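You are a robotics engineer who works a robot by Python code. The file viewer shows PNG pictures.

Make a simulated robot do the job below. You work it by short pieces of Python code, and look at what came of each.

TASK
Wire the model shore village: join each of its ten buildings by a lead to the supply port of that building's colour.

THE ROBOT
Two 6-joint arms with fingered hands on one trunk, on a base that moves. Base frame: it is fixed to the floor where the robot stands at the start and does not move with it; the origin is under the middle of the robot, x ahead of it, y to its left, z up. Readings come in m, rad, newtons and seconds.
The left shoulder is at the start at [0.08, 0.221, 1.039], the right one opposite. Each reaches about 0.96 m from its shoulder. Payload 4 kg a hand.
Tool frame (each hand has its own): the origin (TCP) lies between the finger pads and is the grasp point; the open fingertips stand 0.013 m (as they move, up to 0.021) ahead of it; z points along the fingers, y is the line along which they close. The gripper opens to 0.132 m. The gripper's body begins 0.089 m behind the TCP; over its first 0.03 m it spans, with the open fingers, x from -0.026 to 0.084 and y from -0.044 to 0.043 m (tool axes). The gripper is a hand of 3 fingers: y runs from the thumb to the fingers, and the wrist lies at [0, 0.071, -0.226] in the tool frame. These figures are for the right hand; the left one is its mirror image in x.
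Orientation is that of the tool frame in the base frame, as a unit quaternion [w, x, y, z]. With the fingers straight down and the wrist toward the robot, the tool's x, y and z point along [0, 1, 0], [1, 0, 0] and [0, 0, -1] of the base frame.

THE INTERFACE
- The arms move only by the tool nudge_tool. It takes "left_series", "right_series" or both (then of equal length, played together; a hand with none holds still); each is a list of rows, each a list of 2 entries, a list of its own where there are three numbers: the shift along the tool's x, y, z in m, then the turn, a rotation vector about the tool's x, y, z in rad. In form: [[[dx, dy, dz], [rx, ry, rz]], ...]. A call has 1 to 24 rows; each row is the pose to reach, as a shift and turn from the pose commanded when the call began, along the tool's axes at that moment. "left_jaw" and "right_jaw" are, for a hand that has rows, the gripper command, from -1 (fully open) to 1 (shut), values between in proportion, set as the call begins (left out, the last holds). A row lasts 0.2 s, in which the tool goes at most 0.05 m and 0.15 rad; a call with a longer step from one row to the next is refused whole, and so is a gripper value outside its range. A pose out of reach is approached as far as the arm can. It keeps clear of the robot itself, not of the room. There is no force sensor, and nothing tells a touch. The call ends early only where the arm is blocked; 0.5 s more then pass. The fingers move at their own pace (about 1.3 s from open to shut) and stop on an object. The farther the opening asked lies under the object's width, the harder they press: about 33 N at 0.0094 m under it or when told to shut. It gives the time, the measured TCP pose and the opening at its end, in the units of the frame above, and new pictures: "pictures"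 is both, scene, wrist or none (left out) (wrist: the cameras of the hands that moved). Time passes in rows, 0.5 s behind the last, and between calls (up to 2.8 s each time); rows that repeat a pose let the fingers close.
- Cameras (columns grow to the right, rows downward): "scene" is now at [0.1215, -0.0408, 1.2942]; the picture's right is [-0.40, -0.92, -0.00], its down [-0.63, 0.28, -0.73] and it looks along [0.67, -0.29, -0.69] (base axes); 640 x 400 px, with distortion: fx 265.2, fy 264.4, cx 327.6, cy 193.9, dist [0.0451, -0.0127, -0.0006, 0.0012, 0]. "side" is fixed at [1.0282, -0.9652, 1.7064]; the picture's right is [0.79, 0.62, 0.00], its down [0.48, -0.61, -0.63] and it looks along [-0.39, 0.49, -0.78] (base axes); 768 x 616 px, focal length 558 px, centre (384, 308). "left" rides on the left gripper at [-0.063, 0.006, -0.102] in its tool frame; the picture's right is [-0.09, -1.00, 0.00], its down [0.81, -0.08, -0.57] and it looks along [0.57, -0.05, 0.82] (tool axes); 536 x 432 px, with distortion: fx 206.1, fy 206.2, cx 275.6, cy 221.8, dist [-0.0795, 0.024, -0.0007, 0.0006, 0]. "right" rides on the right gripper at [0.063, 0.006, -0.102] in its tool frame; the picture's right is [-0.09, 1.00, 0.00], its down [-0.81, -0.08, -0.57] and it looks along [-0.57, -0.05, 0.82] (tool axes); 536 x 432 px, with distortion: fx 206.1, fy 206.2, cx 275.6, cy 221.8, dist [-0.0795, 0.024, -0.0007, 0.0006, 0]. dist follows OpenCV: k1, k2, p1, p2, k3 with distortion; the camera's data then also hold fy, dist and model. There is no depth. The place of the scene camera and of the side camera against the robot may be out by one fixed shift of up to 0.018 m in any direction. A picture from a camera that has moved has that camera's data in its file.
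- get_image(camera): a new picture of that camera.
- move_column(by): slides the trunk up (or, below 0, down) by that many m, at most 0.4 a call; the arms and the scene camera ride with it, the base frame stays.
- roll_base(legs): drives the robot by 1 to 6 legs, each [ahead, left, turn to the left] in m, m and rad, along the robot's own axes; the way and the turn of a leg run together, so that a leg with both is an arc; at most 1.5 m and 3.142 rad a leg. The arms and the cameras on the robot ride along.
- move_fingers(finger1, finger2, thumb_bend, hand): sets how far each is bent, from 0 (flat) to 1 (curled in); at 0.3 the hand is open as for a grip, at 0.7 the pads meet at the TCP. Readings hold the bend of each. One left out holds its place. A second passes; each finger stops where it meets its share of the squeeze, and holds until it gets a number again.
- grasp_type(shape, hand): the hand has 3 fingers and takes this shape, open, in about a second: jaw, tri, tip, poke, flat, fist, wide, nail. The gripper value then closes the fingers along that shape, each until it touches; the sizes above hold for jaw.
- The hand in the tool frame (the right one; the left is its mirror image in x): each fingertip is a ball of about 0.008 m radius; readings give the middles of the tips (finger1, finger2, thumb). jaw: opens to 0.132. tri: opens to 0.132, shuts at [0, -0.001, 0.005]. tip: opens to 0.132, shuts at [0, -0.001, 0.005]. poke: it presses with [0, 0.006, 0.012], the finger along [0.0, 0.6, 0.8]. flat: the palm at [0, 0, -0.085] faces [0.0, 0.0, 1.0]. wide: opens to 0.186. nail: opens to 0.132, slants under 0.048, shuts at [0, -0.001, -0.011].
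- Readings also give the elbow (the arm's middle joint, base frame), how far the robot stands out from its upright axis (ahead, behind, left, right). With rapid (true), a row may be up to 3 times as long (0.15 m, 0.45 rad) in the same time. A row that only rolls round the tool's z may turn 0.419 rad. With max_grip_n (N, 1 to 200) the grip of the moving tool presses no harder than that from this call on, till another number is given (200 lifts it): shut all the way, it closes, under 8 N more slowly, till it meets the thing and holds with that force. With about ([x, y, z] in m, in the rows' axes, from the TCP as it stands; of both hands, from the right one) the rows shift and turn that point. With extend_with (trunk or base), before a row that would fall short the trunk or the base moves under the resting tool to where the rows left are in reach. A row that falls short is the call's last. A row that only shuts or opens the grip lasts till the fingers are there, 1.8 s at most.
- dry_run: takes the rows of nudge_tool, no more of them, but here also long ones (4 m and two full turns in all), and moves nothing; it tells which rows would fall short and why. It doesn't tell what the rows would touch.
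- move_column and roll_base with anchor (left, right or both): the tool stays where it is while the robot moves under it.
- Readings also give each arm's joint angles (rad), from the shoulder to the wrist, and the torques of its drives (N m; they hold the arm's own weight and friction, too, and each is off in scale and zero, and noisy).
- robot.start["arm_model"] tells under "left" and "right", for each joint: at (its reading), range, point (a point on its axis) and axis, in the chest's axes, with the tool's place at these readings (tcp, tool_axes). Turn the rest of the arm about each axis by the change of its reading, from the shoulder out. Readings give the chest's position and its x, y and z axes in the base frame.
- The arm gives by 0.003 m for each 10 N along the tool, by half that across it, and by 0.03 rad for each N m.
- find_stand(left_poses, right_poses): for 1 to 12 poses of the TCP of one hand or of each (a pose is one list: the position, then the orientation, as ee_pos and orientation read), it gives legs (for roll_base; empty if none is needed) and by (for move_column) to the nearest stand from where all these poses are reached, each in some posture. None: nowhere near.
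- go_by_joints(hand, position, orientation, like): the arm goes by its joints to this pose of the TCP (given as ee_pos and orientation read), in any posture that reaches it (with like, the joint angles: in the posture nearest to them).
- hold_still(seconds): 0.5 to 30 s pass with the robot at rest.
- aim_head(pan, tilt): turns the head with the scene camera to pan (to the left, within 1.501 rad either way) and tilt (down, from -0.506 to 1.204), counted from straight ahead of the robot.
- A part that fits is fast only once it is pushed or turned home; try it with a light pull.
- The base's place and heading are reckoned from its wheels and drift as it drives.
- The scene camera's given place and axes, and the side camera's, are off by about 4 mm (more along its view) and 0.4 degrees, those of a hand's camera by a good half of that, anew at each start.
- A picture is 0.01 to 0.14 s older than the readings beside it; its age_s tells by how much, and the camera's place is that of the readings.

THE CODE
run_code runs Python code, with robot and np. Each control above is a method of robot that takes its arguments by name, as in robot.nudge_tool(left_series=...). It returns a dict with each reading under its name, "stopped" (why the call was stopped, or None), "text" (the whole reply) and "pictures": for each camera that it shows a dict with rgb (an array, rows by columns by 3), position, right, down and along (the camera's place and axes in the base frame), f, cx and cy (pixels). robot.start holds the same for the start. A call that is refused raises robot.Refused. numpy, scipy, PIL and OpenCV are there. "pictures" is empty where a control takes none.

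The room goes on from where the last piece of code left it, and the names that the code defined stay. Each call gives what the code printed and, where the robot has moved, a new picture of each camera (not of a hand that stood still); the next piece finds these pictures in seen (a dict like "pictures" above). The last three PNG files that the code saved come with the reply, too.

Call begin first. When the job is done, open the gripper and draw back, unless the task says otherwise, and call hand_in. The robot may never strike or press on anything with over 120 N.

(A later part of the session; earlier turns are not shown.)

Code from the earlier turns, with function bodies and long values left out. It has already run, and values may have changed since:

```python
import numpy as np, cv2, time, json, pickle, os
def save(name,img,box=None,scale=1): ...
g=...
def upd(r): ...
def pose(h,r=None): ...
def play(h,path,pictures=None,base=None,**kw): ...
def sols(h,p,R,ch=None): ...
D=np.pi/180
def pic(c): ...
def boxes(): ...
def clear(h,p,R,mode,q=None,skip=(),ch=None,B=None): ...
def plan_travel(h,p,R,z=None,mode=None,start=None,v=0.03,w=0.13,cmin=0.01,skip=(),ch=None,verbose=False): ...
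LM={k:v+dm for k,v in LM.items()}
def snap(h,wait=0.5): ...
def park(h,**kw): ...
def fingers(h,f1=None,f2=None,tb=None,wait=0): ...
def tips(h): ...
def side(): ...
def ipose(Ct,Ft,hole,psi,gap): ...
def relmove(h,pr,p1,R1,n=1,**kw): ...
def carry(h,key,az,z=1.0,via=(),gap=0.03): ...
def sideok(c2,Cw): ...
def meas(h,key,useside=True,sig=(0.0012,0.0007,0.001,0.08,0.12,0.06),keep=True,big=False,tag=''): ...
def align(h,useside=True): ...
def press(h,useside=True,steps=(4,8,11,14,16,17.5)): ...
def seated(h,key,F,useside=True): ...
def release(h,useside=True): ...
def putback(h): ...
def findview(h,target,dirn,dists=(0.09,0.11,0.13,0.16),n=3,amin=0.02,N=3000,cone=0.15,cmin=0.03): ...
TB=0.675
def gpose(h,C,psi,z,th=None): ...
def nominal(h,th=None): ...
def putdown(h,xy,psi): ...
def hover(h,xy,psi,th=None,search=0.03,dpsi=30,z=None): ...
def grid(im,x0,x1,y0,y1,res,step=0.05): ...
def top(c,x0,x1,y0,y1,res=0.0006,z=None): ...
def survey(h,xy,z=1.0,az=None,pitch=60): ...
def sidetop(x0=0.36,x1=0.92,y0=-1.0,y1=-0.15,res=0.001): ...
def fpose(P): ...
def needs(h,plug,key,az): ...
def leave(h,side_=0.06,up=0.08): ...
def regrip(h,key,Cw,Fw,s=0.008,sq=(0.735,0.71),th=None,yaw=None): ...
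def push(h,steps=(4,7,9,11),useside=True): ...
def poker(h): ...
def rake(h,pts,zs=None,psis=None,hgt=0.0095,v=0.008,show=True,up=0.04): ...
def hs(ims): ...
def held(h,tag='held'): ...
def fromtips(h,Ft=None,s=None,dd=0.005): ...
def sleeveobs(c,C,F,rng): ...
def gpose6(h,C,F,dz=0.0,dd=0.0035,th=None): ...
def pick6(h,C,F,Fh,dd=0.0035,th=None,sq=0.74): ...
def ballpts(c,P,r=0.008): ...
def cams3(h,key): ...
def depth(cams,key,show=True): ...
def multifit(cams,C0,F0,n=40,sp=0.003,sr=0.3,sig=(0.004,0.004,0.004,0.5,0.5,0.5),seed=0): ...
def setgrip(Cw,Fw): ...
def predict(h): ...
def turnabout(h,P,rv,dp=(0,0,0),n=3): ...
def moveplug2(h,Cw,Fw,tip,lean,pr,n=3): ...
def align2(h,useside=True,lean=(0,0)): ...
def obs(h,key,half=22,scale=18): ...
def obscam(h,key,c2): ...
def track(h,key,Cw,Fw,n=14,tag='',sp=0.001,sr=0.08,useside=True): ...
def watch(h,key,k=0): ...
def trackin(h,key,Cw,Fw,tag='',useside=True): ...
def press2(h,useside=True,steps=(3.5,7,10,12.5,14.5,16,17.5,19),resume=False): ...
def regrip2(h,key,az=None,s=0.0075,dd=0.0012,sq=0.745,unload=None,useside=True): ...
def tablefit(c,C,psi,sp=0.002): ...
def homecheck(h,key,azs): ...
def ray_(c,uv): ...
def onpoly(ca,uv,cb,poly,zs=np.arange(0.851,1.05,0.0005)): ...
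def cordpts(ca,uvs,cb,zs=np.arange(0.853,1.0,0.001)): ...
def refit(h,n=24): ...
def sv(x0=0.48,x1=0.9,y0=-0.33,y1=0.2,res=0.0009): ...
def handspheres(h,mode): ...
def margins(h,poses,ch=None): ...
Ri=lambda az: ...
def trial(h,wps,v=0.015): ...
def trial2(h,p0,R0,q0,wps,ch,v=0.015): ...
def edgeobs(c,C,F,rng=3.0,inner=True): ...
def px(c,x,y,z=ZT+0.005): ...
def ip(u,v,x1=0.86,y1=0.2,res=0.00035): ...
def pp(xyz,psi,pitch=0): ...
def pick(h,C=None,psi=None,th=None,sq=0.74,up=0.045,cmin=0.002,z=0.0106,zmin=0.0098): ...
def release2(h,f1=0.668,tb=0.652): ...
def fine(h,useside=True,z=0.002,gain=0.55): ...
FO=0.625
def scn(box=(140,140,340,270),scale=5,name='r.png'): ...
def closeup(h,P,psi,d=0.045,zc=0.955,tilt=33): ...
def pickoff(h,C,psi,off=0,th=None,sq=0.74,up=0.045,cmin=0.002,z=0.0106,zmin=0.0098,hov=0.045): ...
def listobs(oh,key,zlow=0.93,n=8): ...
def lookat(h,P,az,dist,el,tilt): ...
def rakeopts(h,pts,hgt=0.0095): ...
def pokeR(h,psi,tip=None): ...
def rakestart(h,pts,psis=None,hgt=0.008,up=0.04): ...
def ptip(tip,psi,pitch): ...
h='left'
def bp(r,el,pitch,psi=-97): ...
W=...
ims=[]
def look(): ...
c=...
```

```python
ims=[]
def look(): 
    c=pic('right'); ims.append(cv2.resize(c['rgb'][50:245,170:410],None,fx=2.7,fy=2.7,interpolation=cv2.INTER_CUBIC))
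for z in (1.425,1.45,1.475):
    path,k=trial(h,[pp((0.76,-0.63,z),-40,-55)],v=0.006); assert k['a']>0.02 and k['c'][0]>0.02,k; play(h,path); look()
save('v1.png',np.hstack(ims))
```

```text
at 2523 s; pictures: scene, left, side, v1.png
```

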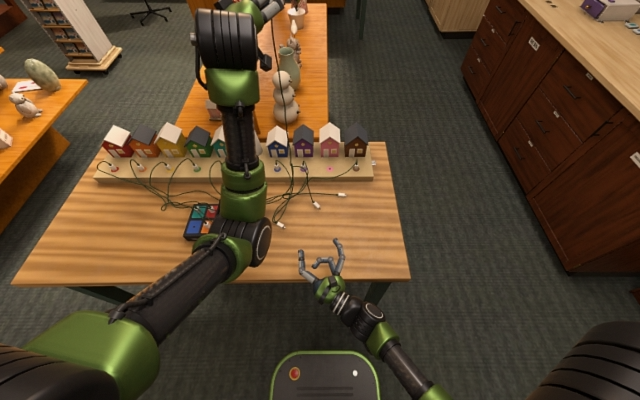

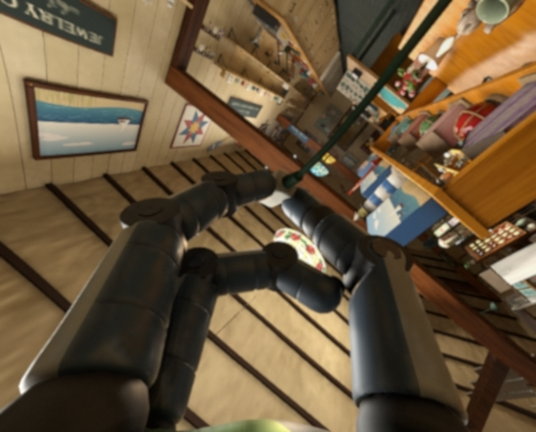

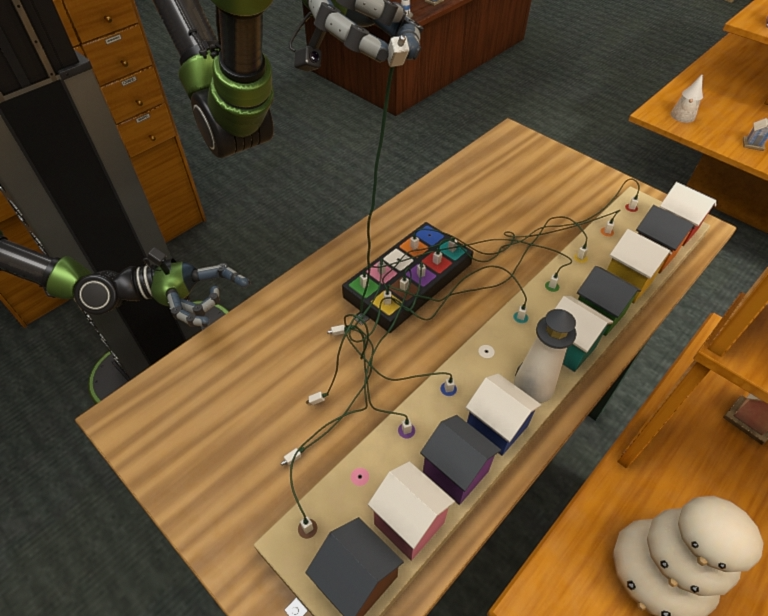

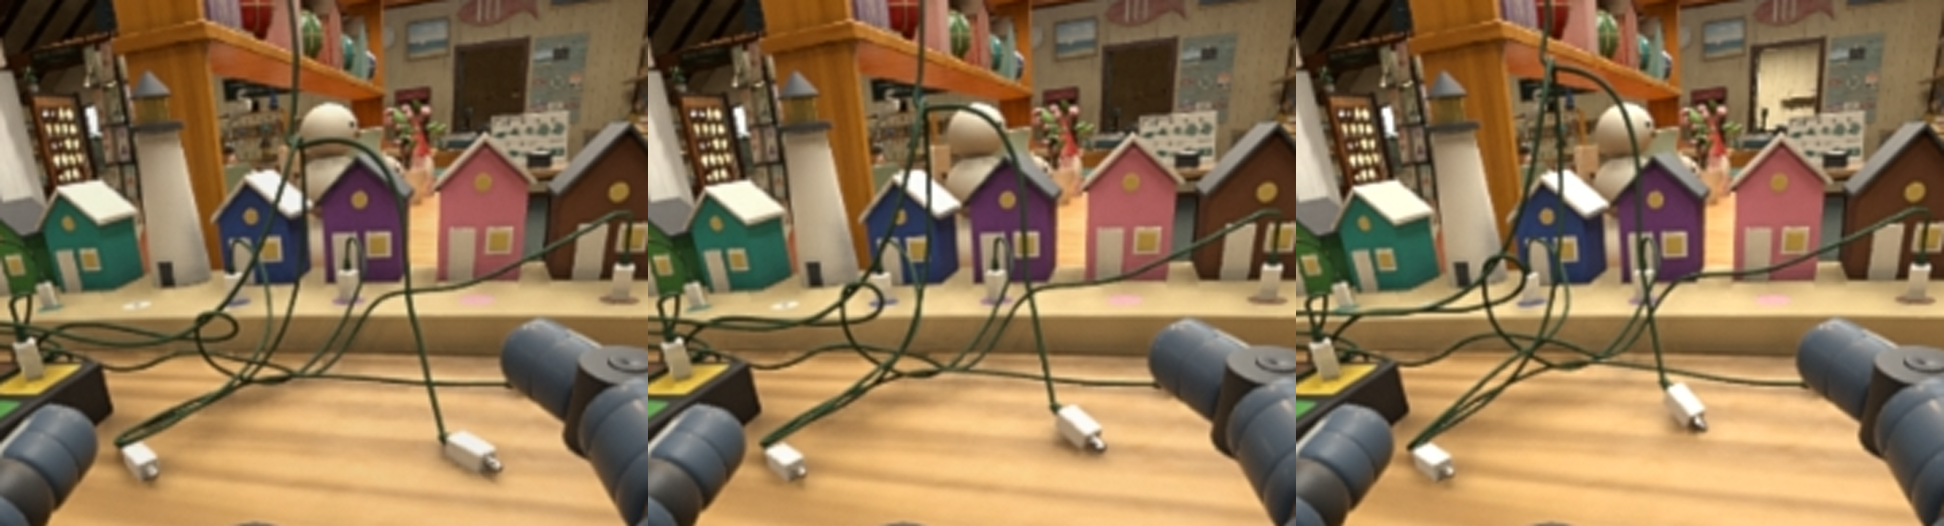

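```python
ims=[]
def look(): 
    c=pic('right'); ims.append(cv2.resize(c['rgb'][20:245,150:400],None,fx=2.6,fy=2.6,interpolation=cv2.INTER_CUBIC))
for z,y in ((1.49,-0.645),(1.505,-0.66),(1.52,-0.675)):
    path,k=trial(h,[pp((0.745,y,z),-40,-55)],v=0.005); assert k['a']>0.02 and k['c'][0]>0.02 and k['m']>0.05,k; play(h,path); look()
save('v1.png',np.hstack(ims))
```

```text
at 2530 s; pictures: scene, left, side, v1.png
```

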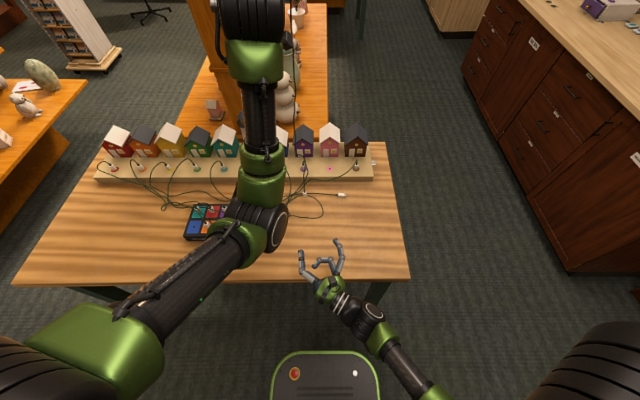

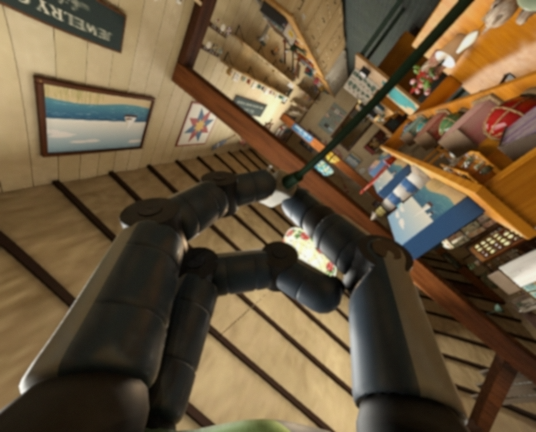

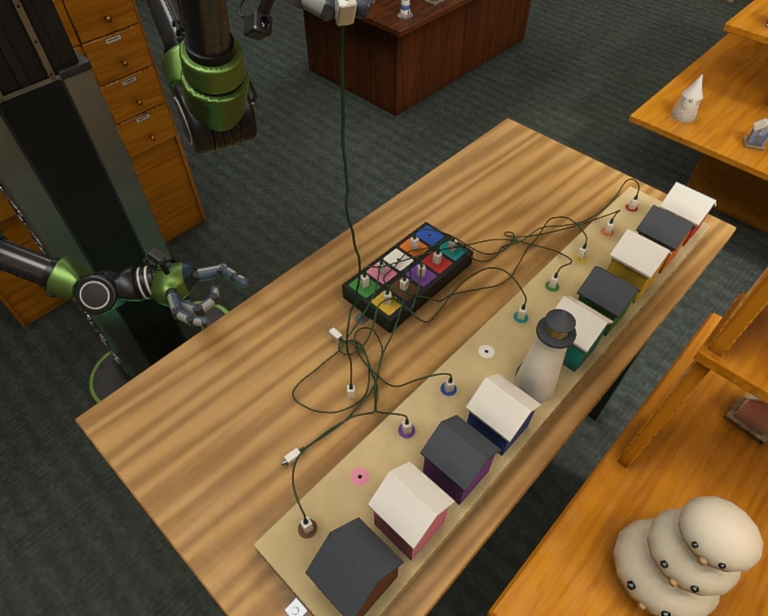

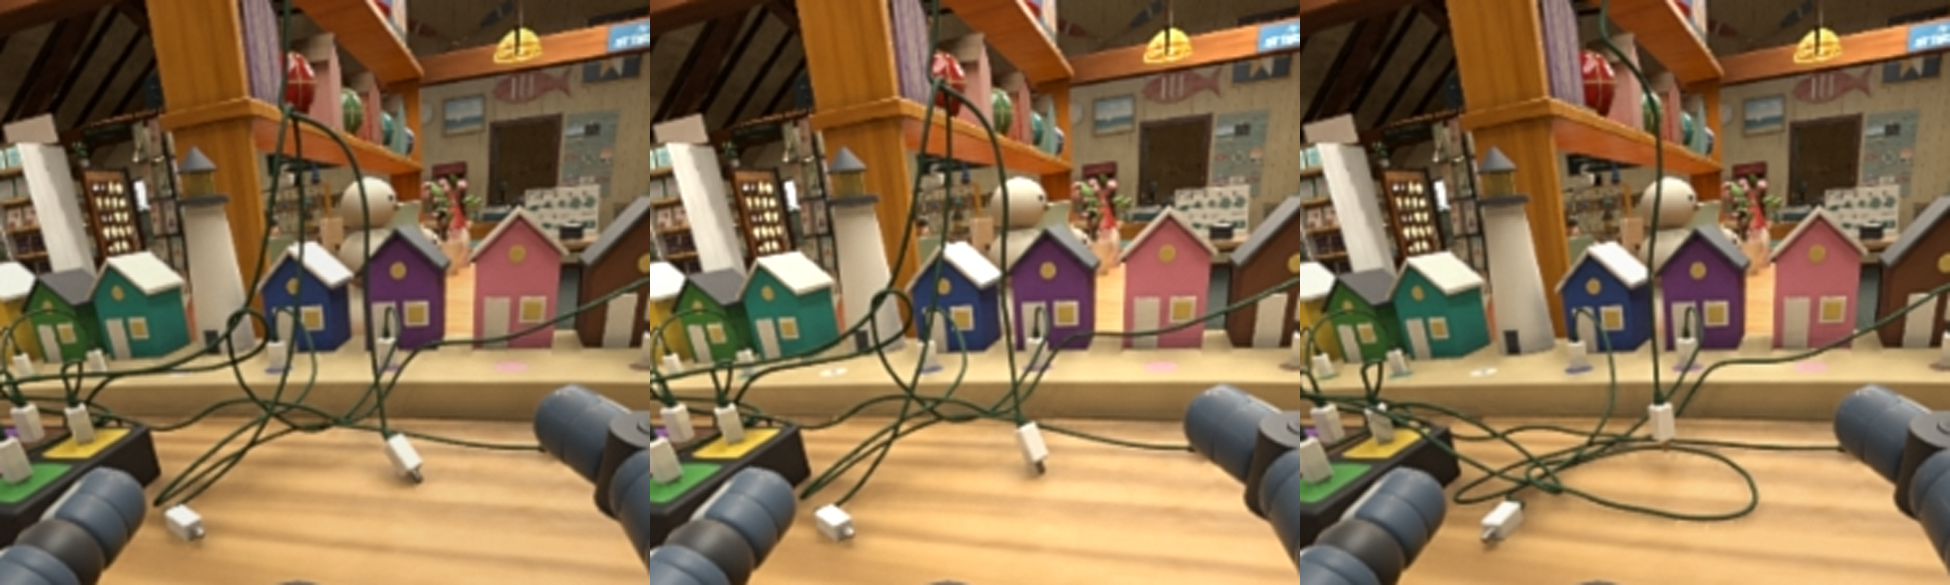

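```python
homecheck('left','Swhite',(6,3,0,-3,-6,-9,-12))
homecheck('left','Hwhite',(0,-10,-20,-30))
Ct0,Ft0=g.Ct.copy(),g.Ft.copy(); g.Ct,g.Ft=nominal('right'); homecheck('right','Swhite',(-15,-12,-9,-6,-3)); homecheck('right','Hwhite',(0,10,20)); g.Ct,g.Ft=nominal('left'); homecheck('left','Swhite',(0,-3,-6)); g.Ct,g.Ft=Ct0,Ft0
print(g.Ct,nominal('left')[0]); tp=tips('left'); print(np.linalg.norm(tp[0]-tp[2]))
```

```text
6 [0.82] (0.0021040263271796047, 'Spink', 17) (0.0021040263271796047, 'Spink', 17)
3 [0.74] (0.0036397704763193386, 'Spink', 17) (0.0036397704763193386, 'Spink', 17)
0 [0.67] (0.005251933075566536, 'Spink', 17) (0.005251933075566536, 'Spink', 17)
-3 [0.6] (0.006915517589581359, 'Spink', 17) (0.006915517589581359, 'Spink', 17)
-6 [0.54] (0.006113181325380386, 'Sorange', 2) (0.006113181325380386, 'Sorange', 2)
-9 [0.47] (0.004814206508801648, 'Sorange', 2) (0.004814206508801648, 'Sorange', 2)
-12 [0.41] (0.003179393573424904, 'Sorange', 3) (0.003179393573424904, 'Sorange', 3)
0 [0.55] (0.008069242963028697, 'base', 2) (0.008476638864411842, 'Sred', 27)
-10 [] (0.007082062769584896, 'base', 11) (0.008722397766270193, 'Sred', 27)
-20 [] (0.005843285085173611, 'base', 11) (0.011362474327787447, 'Steal', 27)
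-30 [] (0.005731284064238406, 'base', 11) (0.022978575664189812, 'Hteal', 5)
-15 [0.27] (-0.0085, 'Sorange', 15) (-0.0085, 'Sorange', 15)
-12 [0.47] (-0.0085, 'Sorange', 15) (-0.0085, 'Sorange', 15)
-9 [0.57] (-0.0085, 'Sorange', 15) (-0.0085, 'Sorange', 15)
-6 [0.65] (-0.0085, 'Sorange', 15) (-0.0085, 'Sorange', 15)
-3 [0.71] (-0.0085, 'Sorange', 15) (-0.0085, 'Sorange', 15)
0 [] (-0.008, 'base', 0) (0.021358328550860364, 'Hblue', 3)
10 [] (-0.008, 'base', 0) (0.009873051232924927, 'Hblue', 4)
20 [] (-0.008, 'base', 0) (0.002207060563279222, 'Hblue', 4)
0 [0.82] (0.0004211649348756126, 'Spink', 17) (0.0004211649348756126, 'Spink', 17)
-3 [0.74] (0.00207485805395473, 'Spink', 17) (0.00207485805395473, 'Spink', 17)
-6 [0.67] (0.003797416197510846, 'Spink', 17) (0.003797416197510846, 'Spink', 17)
[-0.005  -0.0015  0.012 ] [-0.0045 -0.0027  0.0117]
0.02455056007507772
at 2530 s; pictures: none, as the robot has not moved
```

```python
park('right')
W=[pp((0.66,-0.74,1.53),-50,-55),pp((0.56,-0.80,1.53),-60,-55)]
path,k=trial(h,W,v=0.006); print(k); assert k['m']>0.05 and k['a']>0.02
play(h,path); upd(robot.hold_still(seconds=2.0)); scn(box=(250,130,410,280),scale=5)
W2=[pp((0.56,-0.795,1.49),-60,-55),pp((0.565,-0.74,1.43),-60,-50),pp((0.58,-0.64,1.33),-65,-35),pp((0.59,-0.54,1.21),-70,-15),pp((0.60,-0.46,1.08),-70,0)]
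print(trial(h,W2,v=0.01)[1],margins(h,W2))
```

```text
{'m': 0.188, 'c': (0.2999, 'Sgreen', 34), 'a': 0.226, 'q': array([-0.6315,  0.7947,  0.    ,  2.3021, -0.5249, -1.819 , -1.1379])}
{'m': 0.084, 'c': (0.1453, 'Sgreen', 0), 'a': 0.229, 'q': array([ 0.1857,  0.1083,  0.    ,  2.1611, -0.0628, -1.4628, -2.0893])} [0.22, 0.12, 0.09, 0.21, 0.4]
at 2552 s; pictures: scene, right, left, side, r.png
```

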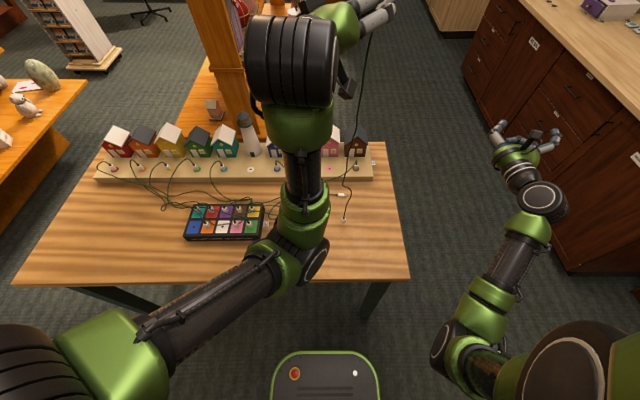

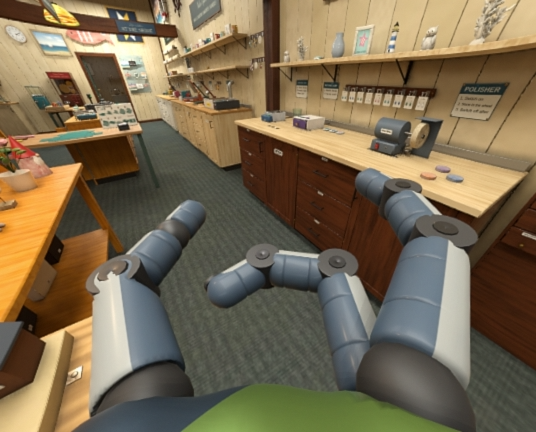

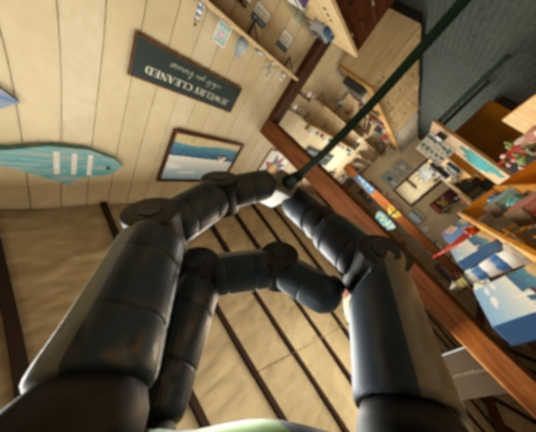

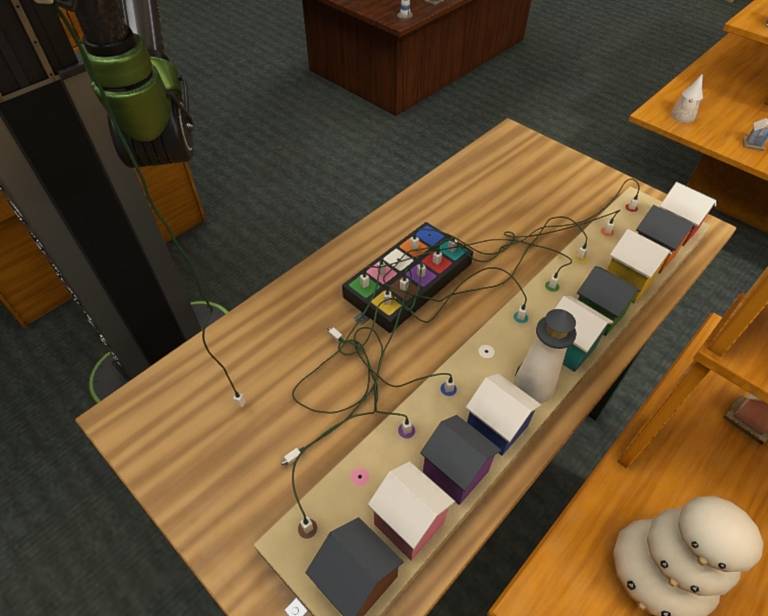

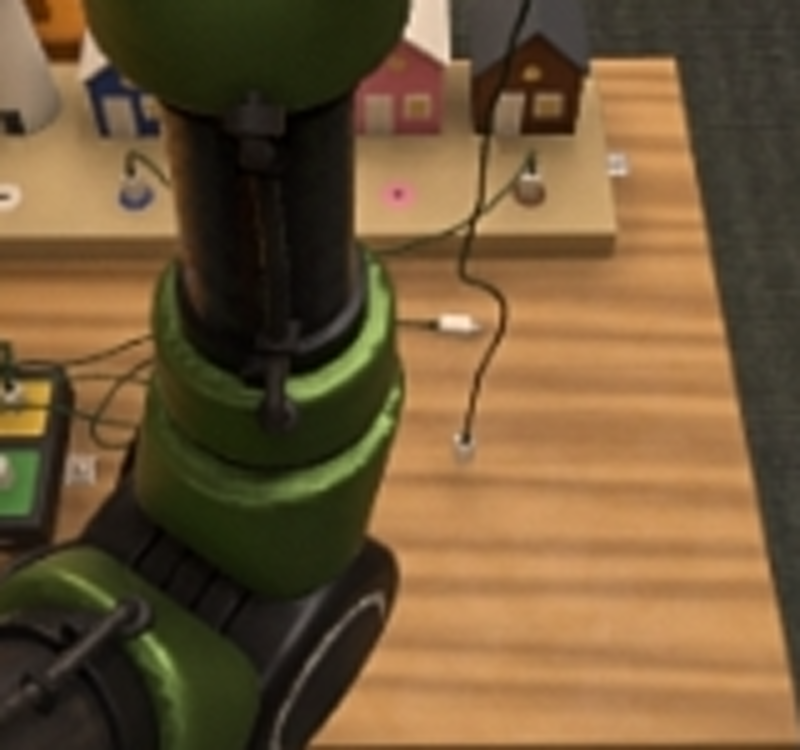

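```python
key='Swhite'; g.key=key; az=g.az=-4*D
def neckpath(path):
    for p,R in path[::max(1,len(path)//10)]+[path[-1]]:
        F=R@g.Ft; print((R@g.Ct+p).round(3),'neck',(-F[:,0]).round(2),'toolz',R[:,2].round(2))
st=pp((0.59,-0.54,1.21),-70,-15); q=[q for m,q in sols(h,*st) if q[5]<0][0]
for tgt,gap in [((0.60,-0.50,0.891),0.25),((0.62,-0.60,0.891),0.3)]:
    path,k=plan_travel(h,*ipose(g.Ct,g.Ft,np.array(tgt),az,gap),z=0,start=st+(q,)); print(k)
    if path: neckpath(path)
```

```text
{'m': 0.206, 'c': (0.2072, 'Sgreen', 19), 'a': 0.331, 'q': array([ 0.2727, -0.0526,  0.    ,  2.2909,  1.1087, -1.2442,  1.6331])}
[ 0.59  -0.54   1.209] neck [-0.38  0.86 -0.36] toolz [ 0.48 -0.69 -0.54]
[ 0.591 -0.539  1.206] neck [-0.5   0.63 -0.59] toolz [ 0.58 -0.76 -0.31]
[ 0.592 -0.537  1.203] neck [-0.62  0.32 -0.72] toolz [ 0.67 -0.73 -0.1 ]
[ 0.594 -0.533  1.201] neck [-0.71 -0.02 -0.7 ] toolz [ 0.77 -0.63  0.07]
[ 0.595 -0.53   1.198] neck [-0.76 -0.3  -0.57] toolz [ 0.85 -0.5   0.15]
[ 0.596 -0.525  1.195] neck [-0.78 -0.51 -0.37] toolz [ 0.91 -0.37  0.16]
[ 0.597 -0.521  1.192] neck [-0.76 -0.65 -0.1 ] toolz [ 0.96 -0.24  0.11]
[ 0.598 -0.516  1.188] neck [-0.69 -0.7   0.2 ] toolz [ 0.99 -0.14  0.01]
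[ 0.599 -0.511  1.183] neck [-0.58 -0.65  0.49] toolz [ 0.99 -0.08 -0.13]
[ 0.6   -0.507  1.177] neck [-0.43 -0.51  0.75] toolz [ 0.96 -0.07 -0.29]
[ 0.6   -0.503  1.171] neck [-0.24 -0.3   0.92] toolz [ 0.89 -0.13 -0.44]
[ 0.6   -0.5    1.164] neck [-0.04 -0.04  1.  ] toolz [ 0.79 -0.23 -0.56]
[ 0.6   -0.5    1.163] neck [0. 0. 1.] toolz [ 0.77 -0.25 -0.58]
{'m': 0.199, 'c': (0.2267, 'Sgreen', 21), 'a': 0.331, 'q': array([-0.0404,  0.0877,  0.    ,  2.3094,  0.7908, -1.1483,  1.9141])}
[ 0.591 -0.543  1.211] neck [-0.38  0.85 -0.36] toolz [ 0.49 -0.69 -0.53]
[ 0.594 -0.552  1.213] neck [-0.5   0.62 -0.61] toolz [ 0.6  -0.75 -0.29]
[ 0.598 -0.56   1.215] neck [-0.6   0.29 -0.75] toolz [ 0.7  -0.71 -0.06]
[ 0.601 -0.566  1.218] neck [-0.67 -0.04 -0.74] toolz [ 0.78 -0.61  0.11]
[ 0.603 -0.571  1.22 ] neck [-0.71 -0.3  -0.63] toolz [ 0.85 -0.49  0.2 ]
[ 0.606 -0.575  1.221] neck [-0.73 -0.52 -0.44] toolz [ 0.91 -0.35  0.22]
[ 0.609 -0.578  1.222] neck [-0.72 -0.67 -0.17] toolz [ 0.96 -0.21  0.18]
[ 0.611 -0.581  1.222] neck [-0.68 -0.72  0.13] toolz [ 0.99 -0.11  0.08]
[ 0.614 -0.585  1.221] neck [-0.59 -0.68  0.44] toolz [ 1.   -0.05 -0.06]
[ 0.616 -0.589  1.219] neck [-0.46 -0.54  0.7 ] toolz [ 0.97 -0.04 -0.23]
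[ 0.618 -0.593  1.217] neck [-0.28 -0.33  0.9 ] toolz [ 0.91 -0.1  -0.4 ]
[ 0.62  -0.598  1.214] neck [-0.08 -0.08  0.99] toolz [ 0.81 -0.21 -0.54]
[ 0.62  -0.6    1.213] neck [0. 0. 1.] toolz [ 0.77 -0.25 -0.58]
at 2552 s; pictures: none, as the robot has not moved
```

```python
W2=[pp((0.565,-0.795,1.485),-60,-55),pp((0.58,-0.745,1.43),-60,-50),pp((0.605,-0.65,1.34),-65,-40),pp((0.62,-0.58,1.25),-68,-28)]
path,k=trial(h,W2,v=0.008); print(k); assert k['m']>0.05 and k['a']>0.02
play(h,path)
path,k=plan_travel(h,*ipose(g.Ct,g.Ft,np.array([0.58,-0.50,0.891]),az,0.24),z=0,v=0.02,w=0.1); print(k)
neckpath(path); play(h,path); im=refit(h); save('p.png',im); tp=tips(h); print(1000*np.linalg.norm(tp[0]-tp[2]))
```

```text
{'m': 0.143, 'c': (0.2347, 'table', 34), 'a': 0.229, 'q': array([ 0.0508,  0.2802,  0.    ,  2.3103,  0.0953, -1.5991, -1.6331])}
{'m': 0.196, 'c': (0.2172, 'Sgreen', 11), 'a': 0.332, 'q': array([ 0.2751, -0.1191,  0.    ,  2.3274,  1.1191, -1.2331,  1.6035])}
[ 0.617 -0.58   1.248] neck [-0.36  0.76 -0.54] toolz [ 0.54 -0.76 -0.36]
[ 0.613 -0.574  1.239] neck [-0.49  0.49 -0.72] toolz [ 0.61 -0.78 -0.14]
[ 0.608 -0.567  1.231] neck [-0.62  0.15 -0.77] toolz [ 0.7  -0.71  0.05]
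[ 0.605 -0.558  1.223] neck [-0.72 -0.18 -0.67] toolz [ 0.8  -0.58  0.18]
[ 0.602 -0.551  1.216] neck [-0.76 -0.42 -0.49] toolz [ 0.87 -0.44  0.21]
[ 0.599 -0.543  1.209] neck [-0.77 -0.58 -0.25] toolz [ 0.93 -0.31  0.18]
[ 0.597 -0.535  1.201] neck [-0.74 -0.67  0.02] toolz [ 0.97 -0.2   0.1 ]
[ 0.594 -0.528  1.193] neck [-0.66 -0.68  0.31] toolz [ 0.99 -0.12 -0.02]
[ 0.591 -0.52   1.183] neck [-0.54 -0.6   0.58] toolz [ 0.98 -0.08 -0.16]
[ 0.588 -0.513  1.174] neck [-0.39 -0.45  0.8 ] toolz [ 0.94 -0.09 -0.32]
[ 0.584 -0.506  1.163] neck [-0.2  -0.24  0.95] toolz [ 0.87 -0.15 -0.47]
[ 0.58  -0.5    1.153] neck [0. 0. 1.] toolz [ 0.77 -0.25 -0.58]
[ 0.58  -0.5    1.153] neck [0. 0. 1.] toolz [ 0.77 -0.25 -0.58]
refit [16.2, 15.9, 15.9, 15.9, 15.8] [ 3.7 -0.6  1.2] [-2.9  2.6 -0.6] tips [[-9.6, 12.9, -6.0], [-9.3, -11.1, -7.2]]
24.01166383239612
at 2576 s; pictures: scene, left, side, p.png
```

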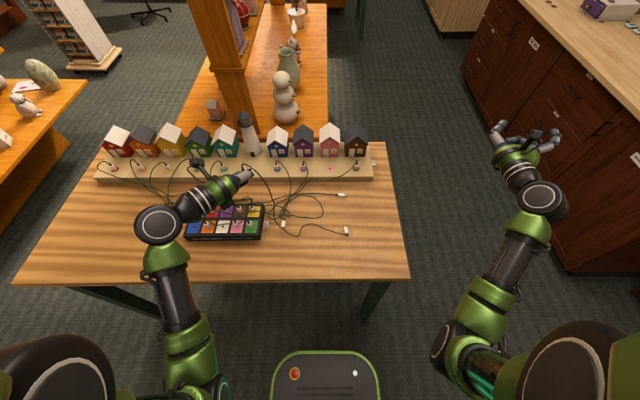

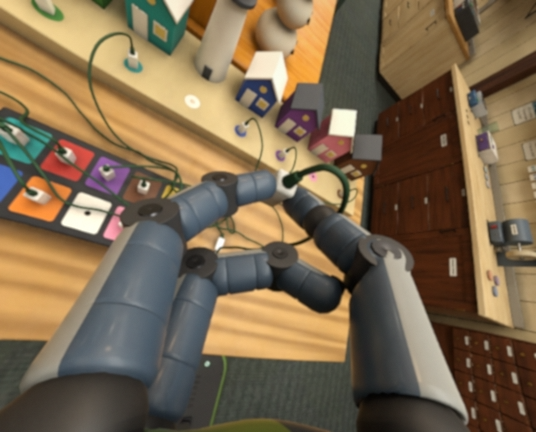

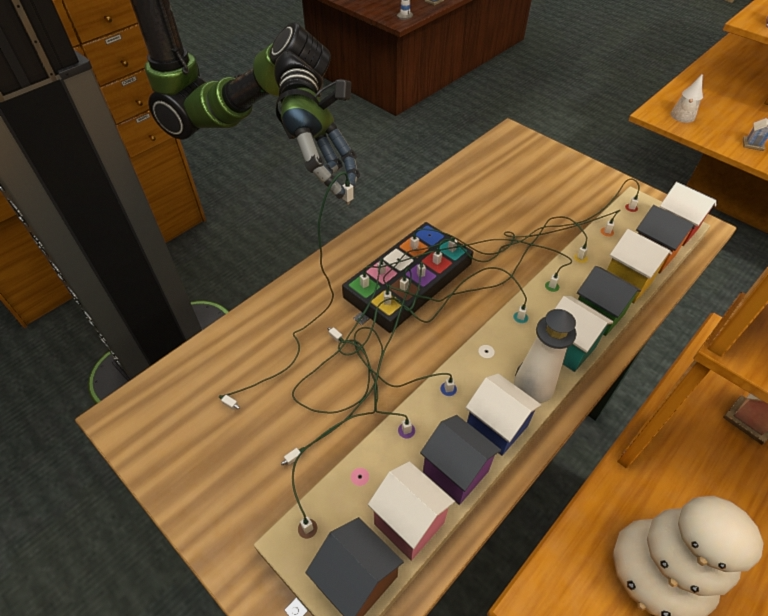

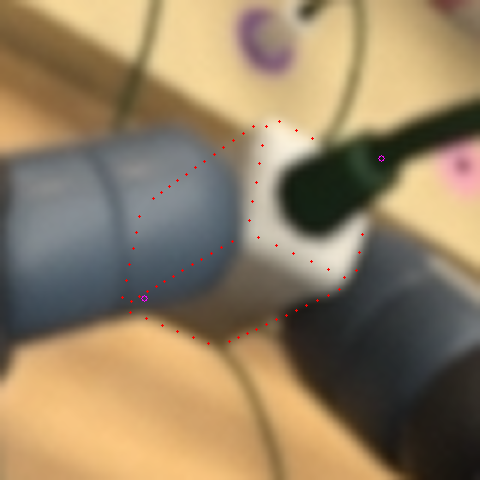

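```python
g.Ct,g.Ft=0.5*(g.Ct+nominal('left')[0]),g.Ft
wps=[ipose(g.Ct,g.Ft,np.array([0.64,-0.43,0.891]),az,0.15),ipose(g.Ct,g.Ft,LM[key]+[0.03,0.0,0],az,0.10),ipose(g.Ct,g.Ft,LM[key]+[-0.004,0,0],az,0.075),ipose(g.Ct,g.Ft,LM[key]+[-0.004,0,0],az,0.035)]
path,k=trial(h,wps,v=0.012); print(k)
assert k['m']>0.05 and k['c'][0]>0.004
play(h,path); im=refit(h); tp=tips(h); print(1000*np.linalg.norm(tp[0]-tp[2])); save('p.png',im)
save('v1.png',side()['rgb'],box=(300,200,480,360),scale=5)
O=listobs('right',key,0.89,10)
```

```text
{'m': 0.272, 'c': (0.0213, 'Sorange', 2), 'a': 0.332, 'q': array([ 0.7057, -0.1019,  0.    ,  1.6797,  1.4476, -1.4774,  0.845 ])}
refit [17.9, 17.0, 17.0, 16.9, 16.9] [ 3.9 -0.2  0.9] [1.2 4.9 1.4] tips [[-9.0, 12.3, -6.9], [-9.6, -11.7, -6.5]]
24.01166383239612
0 5.4 {'daz': 80, 'el': 40, 'dist': 0.21, 'fam': 'i', 't': 30, 'dy': 0, 'm': 1.01, 'a': 0.057, 'cl': (0.025055217146150006, 'Sgreen', 0)} cam [ 0.445 -0.446  1.026] low [ 0.466 -0.367  0.918] 0.91
1 5.5 {'daz': 80, 'el': 40, 'dist': 0.21, 'fam': 'i', 't': 30, 'dy': 30, 'm': 0.76, 'a': 0.048, 'cl': (0.03439687159562967, 'supply', 0)} cam [ 0.445 -0.446  1.026] low [ 0.424 -0.367  0.918] 0.91
2 5.7 {'daz': 95, 'el': 40, 'dist': 0.21, 'fam': 'i', 't': 30, 'dy': -30, 'm': 1.02, 'a': 0.05, 'cl': (0.032962086899370364, 'supply', 14)} cam [ 0.472 -0.478  1.026] low [ 0.513 -0.407  0.918] 0.91
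3 5.7 {'daz': 80, 'el': 25, 'dist': 0.25, 'fam': 'i', 't': 10, 'dy': 30, 'm': 0.84, 'a': 0.069, 'cl': (0.04412915609087259, 'table', 27)} cam [ 0.39  -0.481  0.997] low [ 0.386 -0.629  0.955] 0.895
4 5.8 {'daz': 80, 'el': 25, 'dist': 0.25, 'fam': 'i', 't': 10, 'dy': 0, 'm': 0.98, 'a': 0.085, 'cl': (0.04394393746091665, 'supply', 0)} cam [ 0.39  -0.481  0.997] low [ 0.313 -0.608  0.955] 0.895
5 5.8 {'daz': 95, 'el': 25, 'dist': 0.25, 'fam': 'i', 't': 10, 'dy': 0, 'm': 1.01, 'a': 0.094, 'cl': (0.028520721821141203, 'supply', 0)} cam [ 0.428 -0.527  0.997] low [ 0.386 -0.669  0.955] 0.895
6 5.8 {'daz': 80, 'el': 32, 'dist': 0.25, 'fam': 'i', 't': 30, 'dy': 0, 'm': 0.99, 'a': 0.095, 'cl': (0.05210855532448319, 'supply', 0)} cam [ 0.402 -0.474  1.024] low [ 0.423 -0.394  0.915] 0.907
7 5.9 {'daz': 80, 'el': 32, 'dist': 0.25, 'fam': 'i', 't': 30, 'dy': 30, 'm': 0.75, 'a': 0.084, 'cl': (0.06089317468275525, 'table', 11)} cam [ 0.402 -0.474  1.024] low [ 0.381 -0.394  0.915] 0.907
8 5.9 {'daz': 95, 'el': 25, 'dist': 0.25, 'fam': 'i', 't': 10, 'dy': 30, 'm': 0.44, 'a': 0.076, 'cl': (0.04124719393978568, 'supply', 4)} cam [ 0.428 -0.527  0.997] low [ 0.462 -0.671  0.955] 0.895
9 5.9 {'daz': 80, 'el': 40, 'dist': 0.21, 'fam': 'i', 't': 30, 'dy': -30, 'm': 0.73, 'a': 0.043, 'cl': (0.03536170666855993, 'supply', 0)} cam [ 0.445 -0.446  1.026] low [ 0.503 -0.388  0.918] 0.91
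at 2583 s; pictures: scene, left, side, p.png, v1.png
```

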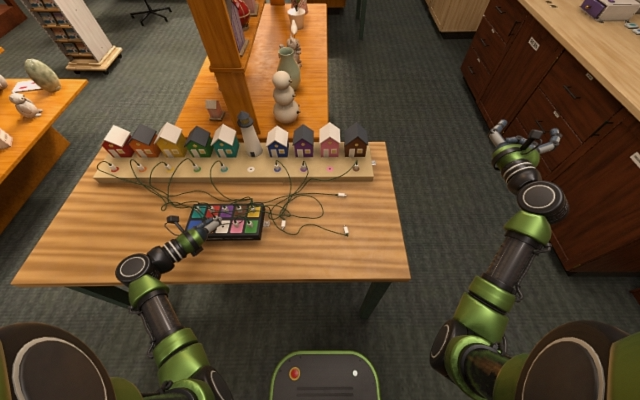

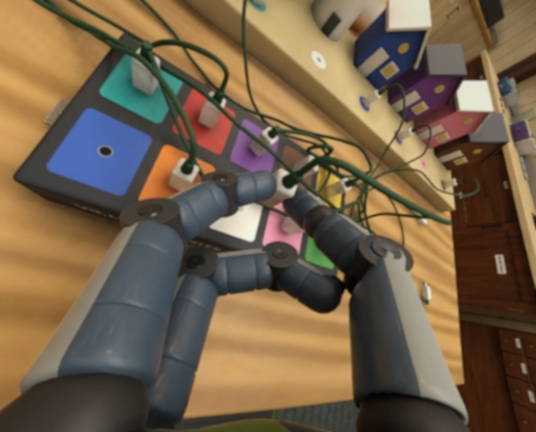

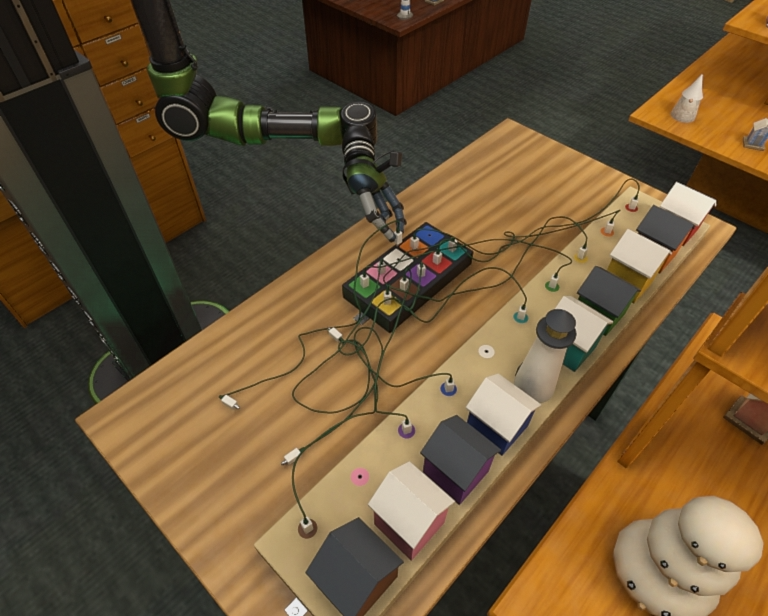

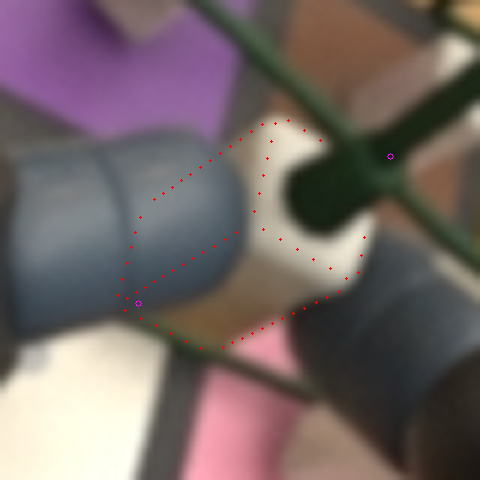

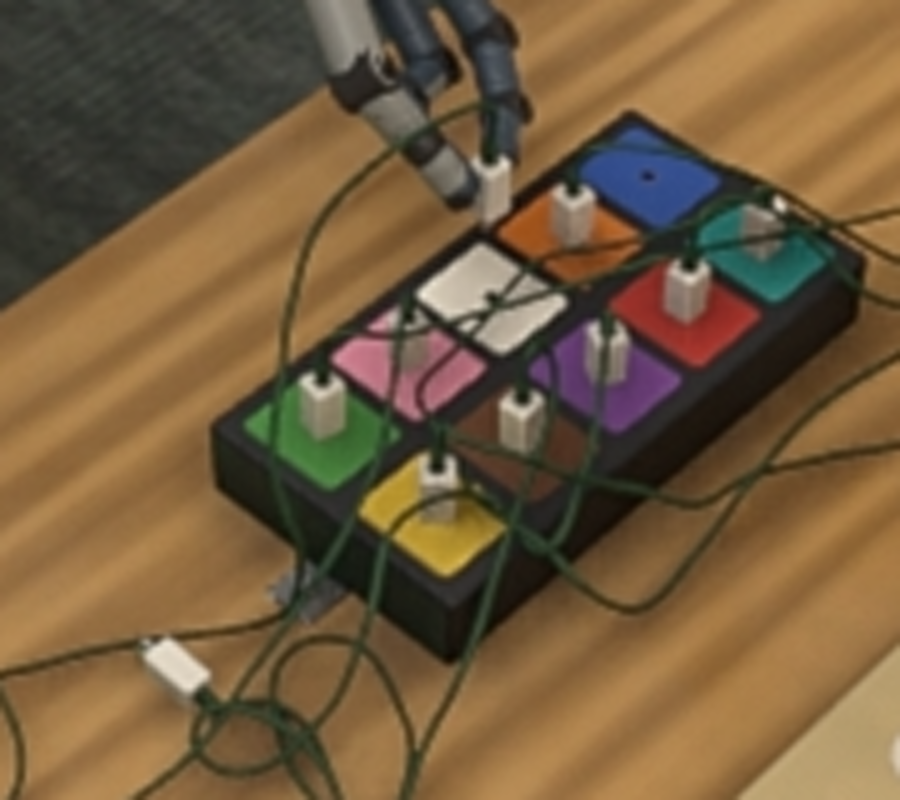

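```python
fingers('right',FO,None,TB)
for i in (4,6,3):
    path,k=plan_travel('right',*O[i],cmin=0.02); print(i,k)
    if path and k['a']>0.03: break
play('right',path); upd(robot.hold_still(seconds=0.5)); g.useobs=False
m=meas(h,key,False,big=True,sig=(0.0012,0.0007,0.001,0.1,0.25,0.1)); print(m['nreg'],m['shift'])
H=LM[key]; g.useobs=True
moveplug2(h,m['C'],m['F'],H+[-0.001,0,0.014],(0,0),m['pr'],n=4)
Cw,Fw=track(h,key,*predict(h),useside=False); setgrip(Cw,Fw); save('m.png',cv2.resize(g.im,None,fx=1.5,fy=1.5))
save('v1.png',g.co['rgb'],box=(215,55,335,155),scale=8); print(clear(h,*pose(h),'pinch'))
```

```text
4 {'m': 0.438, 'c': (0.0471, 'table', 11), 'a': 0.085, 'q': array([-0.8854,  0.0278,  0.    ,  1.2669,  1.7984, -0.5114, -0.2203])}
 reg 146 [ 0.3  0.8 -0.4] own [-3.3  2.2 33.2] [-2.9  2. ] rms 0.96 d [ 0.3 -0.1  0.2] [-1.  0. -0.] tq [9.6 8.7]
146 [ 0.0003  0.0008 -0.0004 -0.0001  0.0006 -0.0012]
 sc 36 [26, 15, 9] n1 tip [-0.1 -2.3 16.4] lean [ 3.3 -4.4] tips [[-7.5, 11.8, -4.3], [-6.3, -12.2, -5.6]] hz 44.9 gap 24.0 tq [9.6 8.5]
(0.009066390946821703, 'Sorange', 2)
at 2596 s; pictures: scene, right, left, side, m.png, v1.png
```

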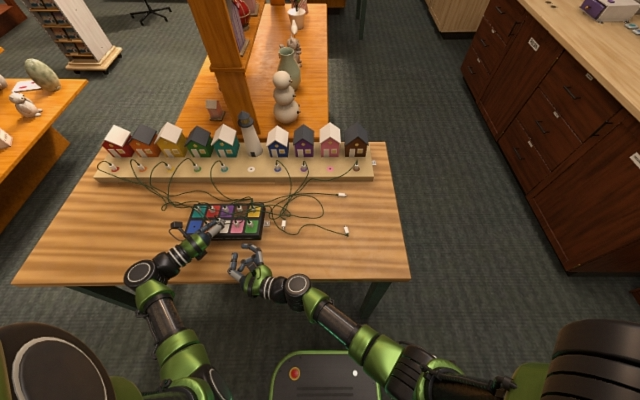

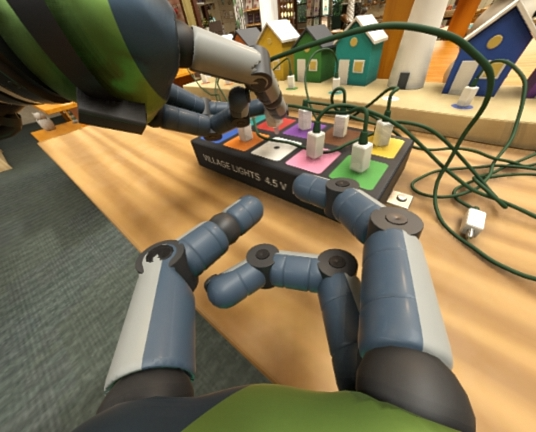

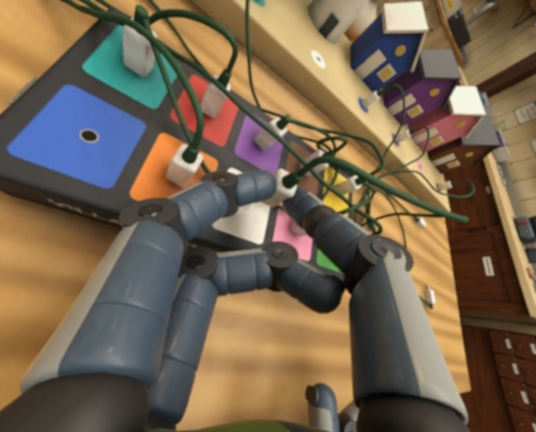

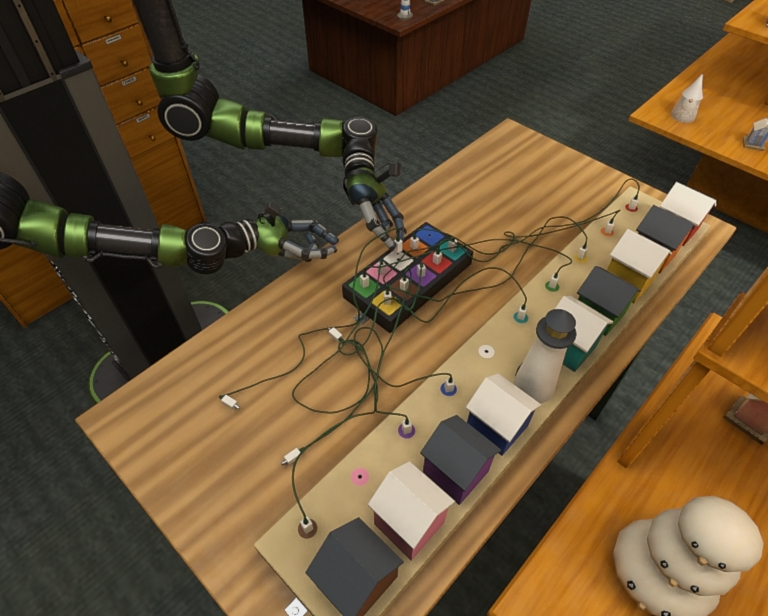

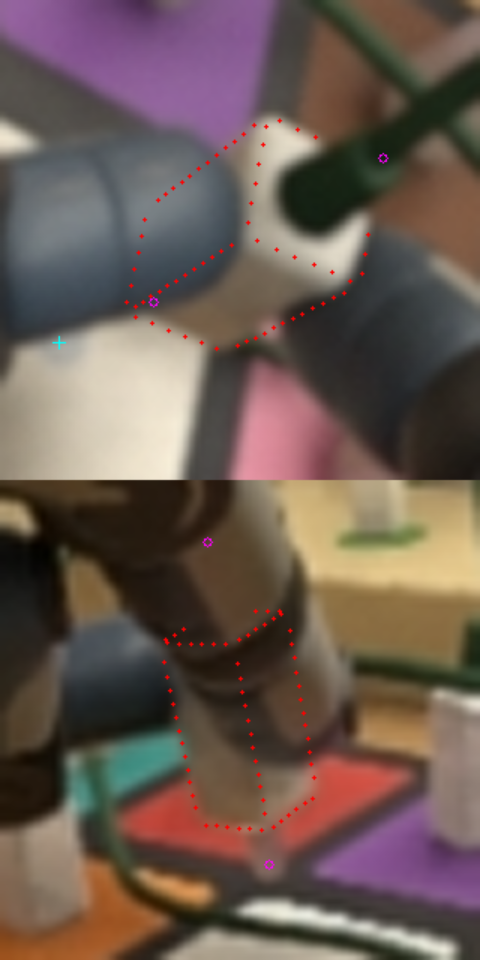

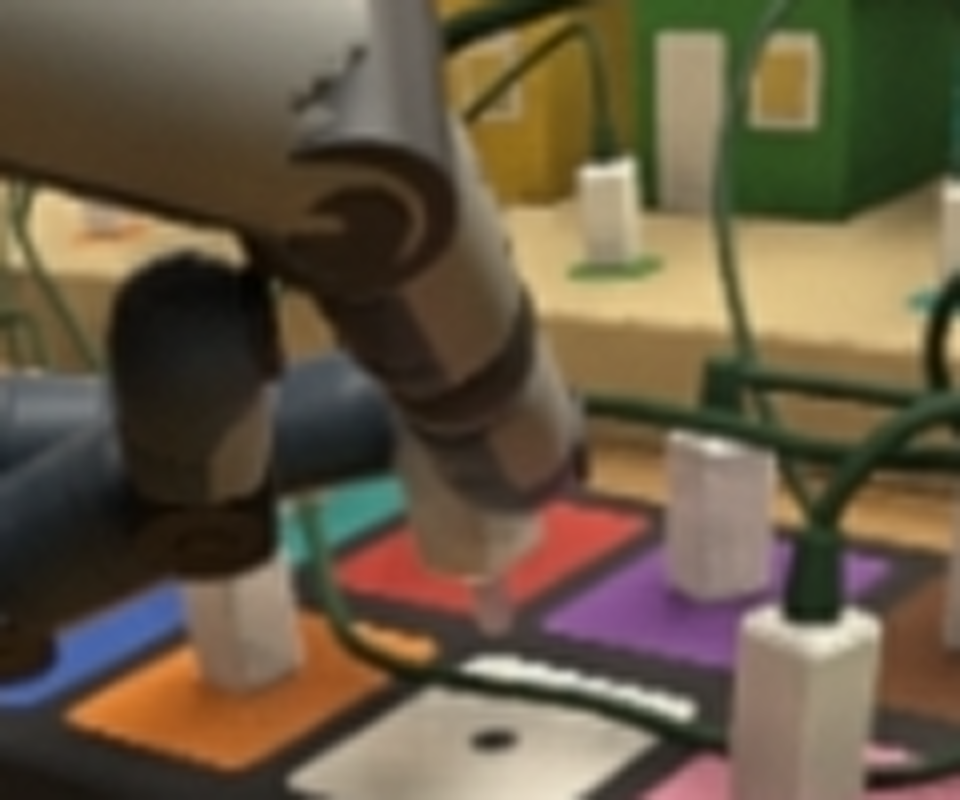

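```python
moveplug2(h,Cw,Fw,H+[0,0,0.006],(0,0),g.c2['pose'],n=3)
print(fine(h,useside=False)); save('m.png',cv2.resize(g.im,None,fx=1.5,fy=1.5))
save('v1.png',g.co['rgb'],box=(215,75,335,175),scale=8); p,R=pose(h); print('home',clear(h,p-[0,0,g.err[2]+0.0092],R,'pinch'),np.arctan2(g.Fw[1,2],g.Fw[0,2])/D)
```

```text
sc 38 [24, 20, 8] n6 tip [0.7 1.  6.6] lean [0.5 1.1] tips [[-7.7, 11.9, -4.1], [-6.9, -12.0, -6.4]] hz 35.8 gap 24.0 tq [9.8 8.5]
 sc 33 [24, 19, 8] n12 tip [0.6 1.  2.9] lean [-0.3  2.2] tips [[-8.2, 12.2, -4.6], [-7.9, -11.7, -6.8]] hz 33.0 gap 24.0 tq [9.9 8.9]
 sc 30 [24, 20] n7 tip [-0.4 -0.4  2.3] lean [-0.2  2. ] tips [[-8.0, 11.9, -4.9], [-7.6, -12.1, -6.3]] hz 32.0 gap 24.0 tq [9.8 8.7]
True
home (0.007719377980288614, 'Spink', 17) -3.8617358058273803
at 2600 s; pictures: scene, left, side, m.png, v1.png
```

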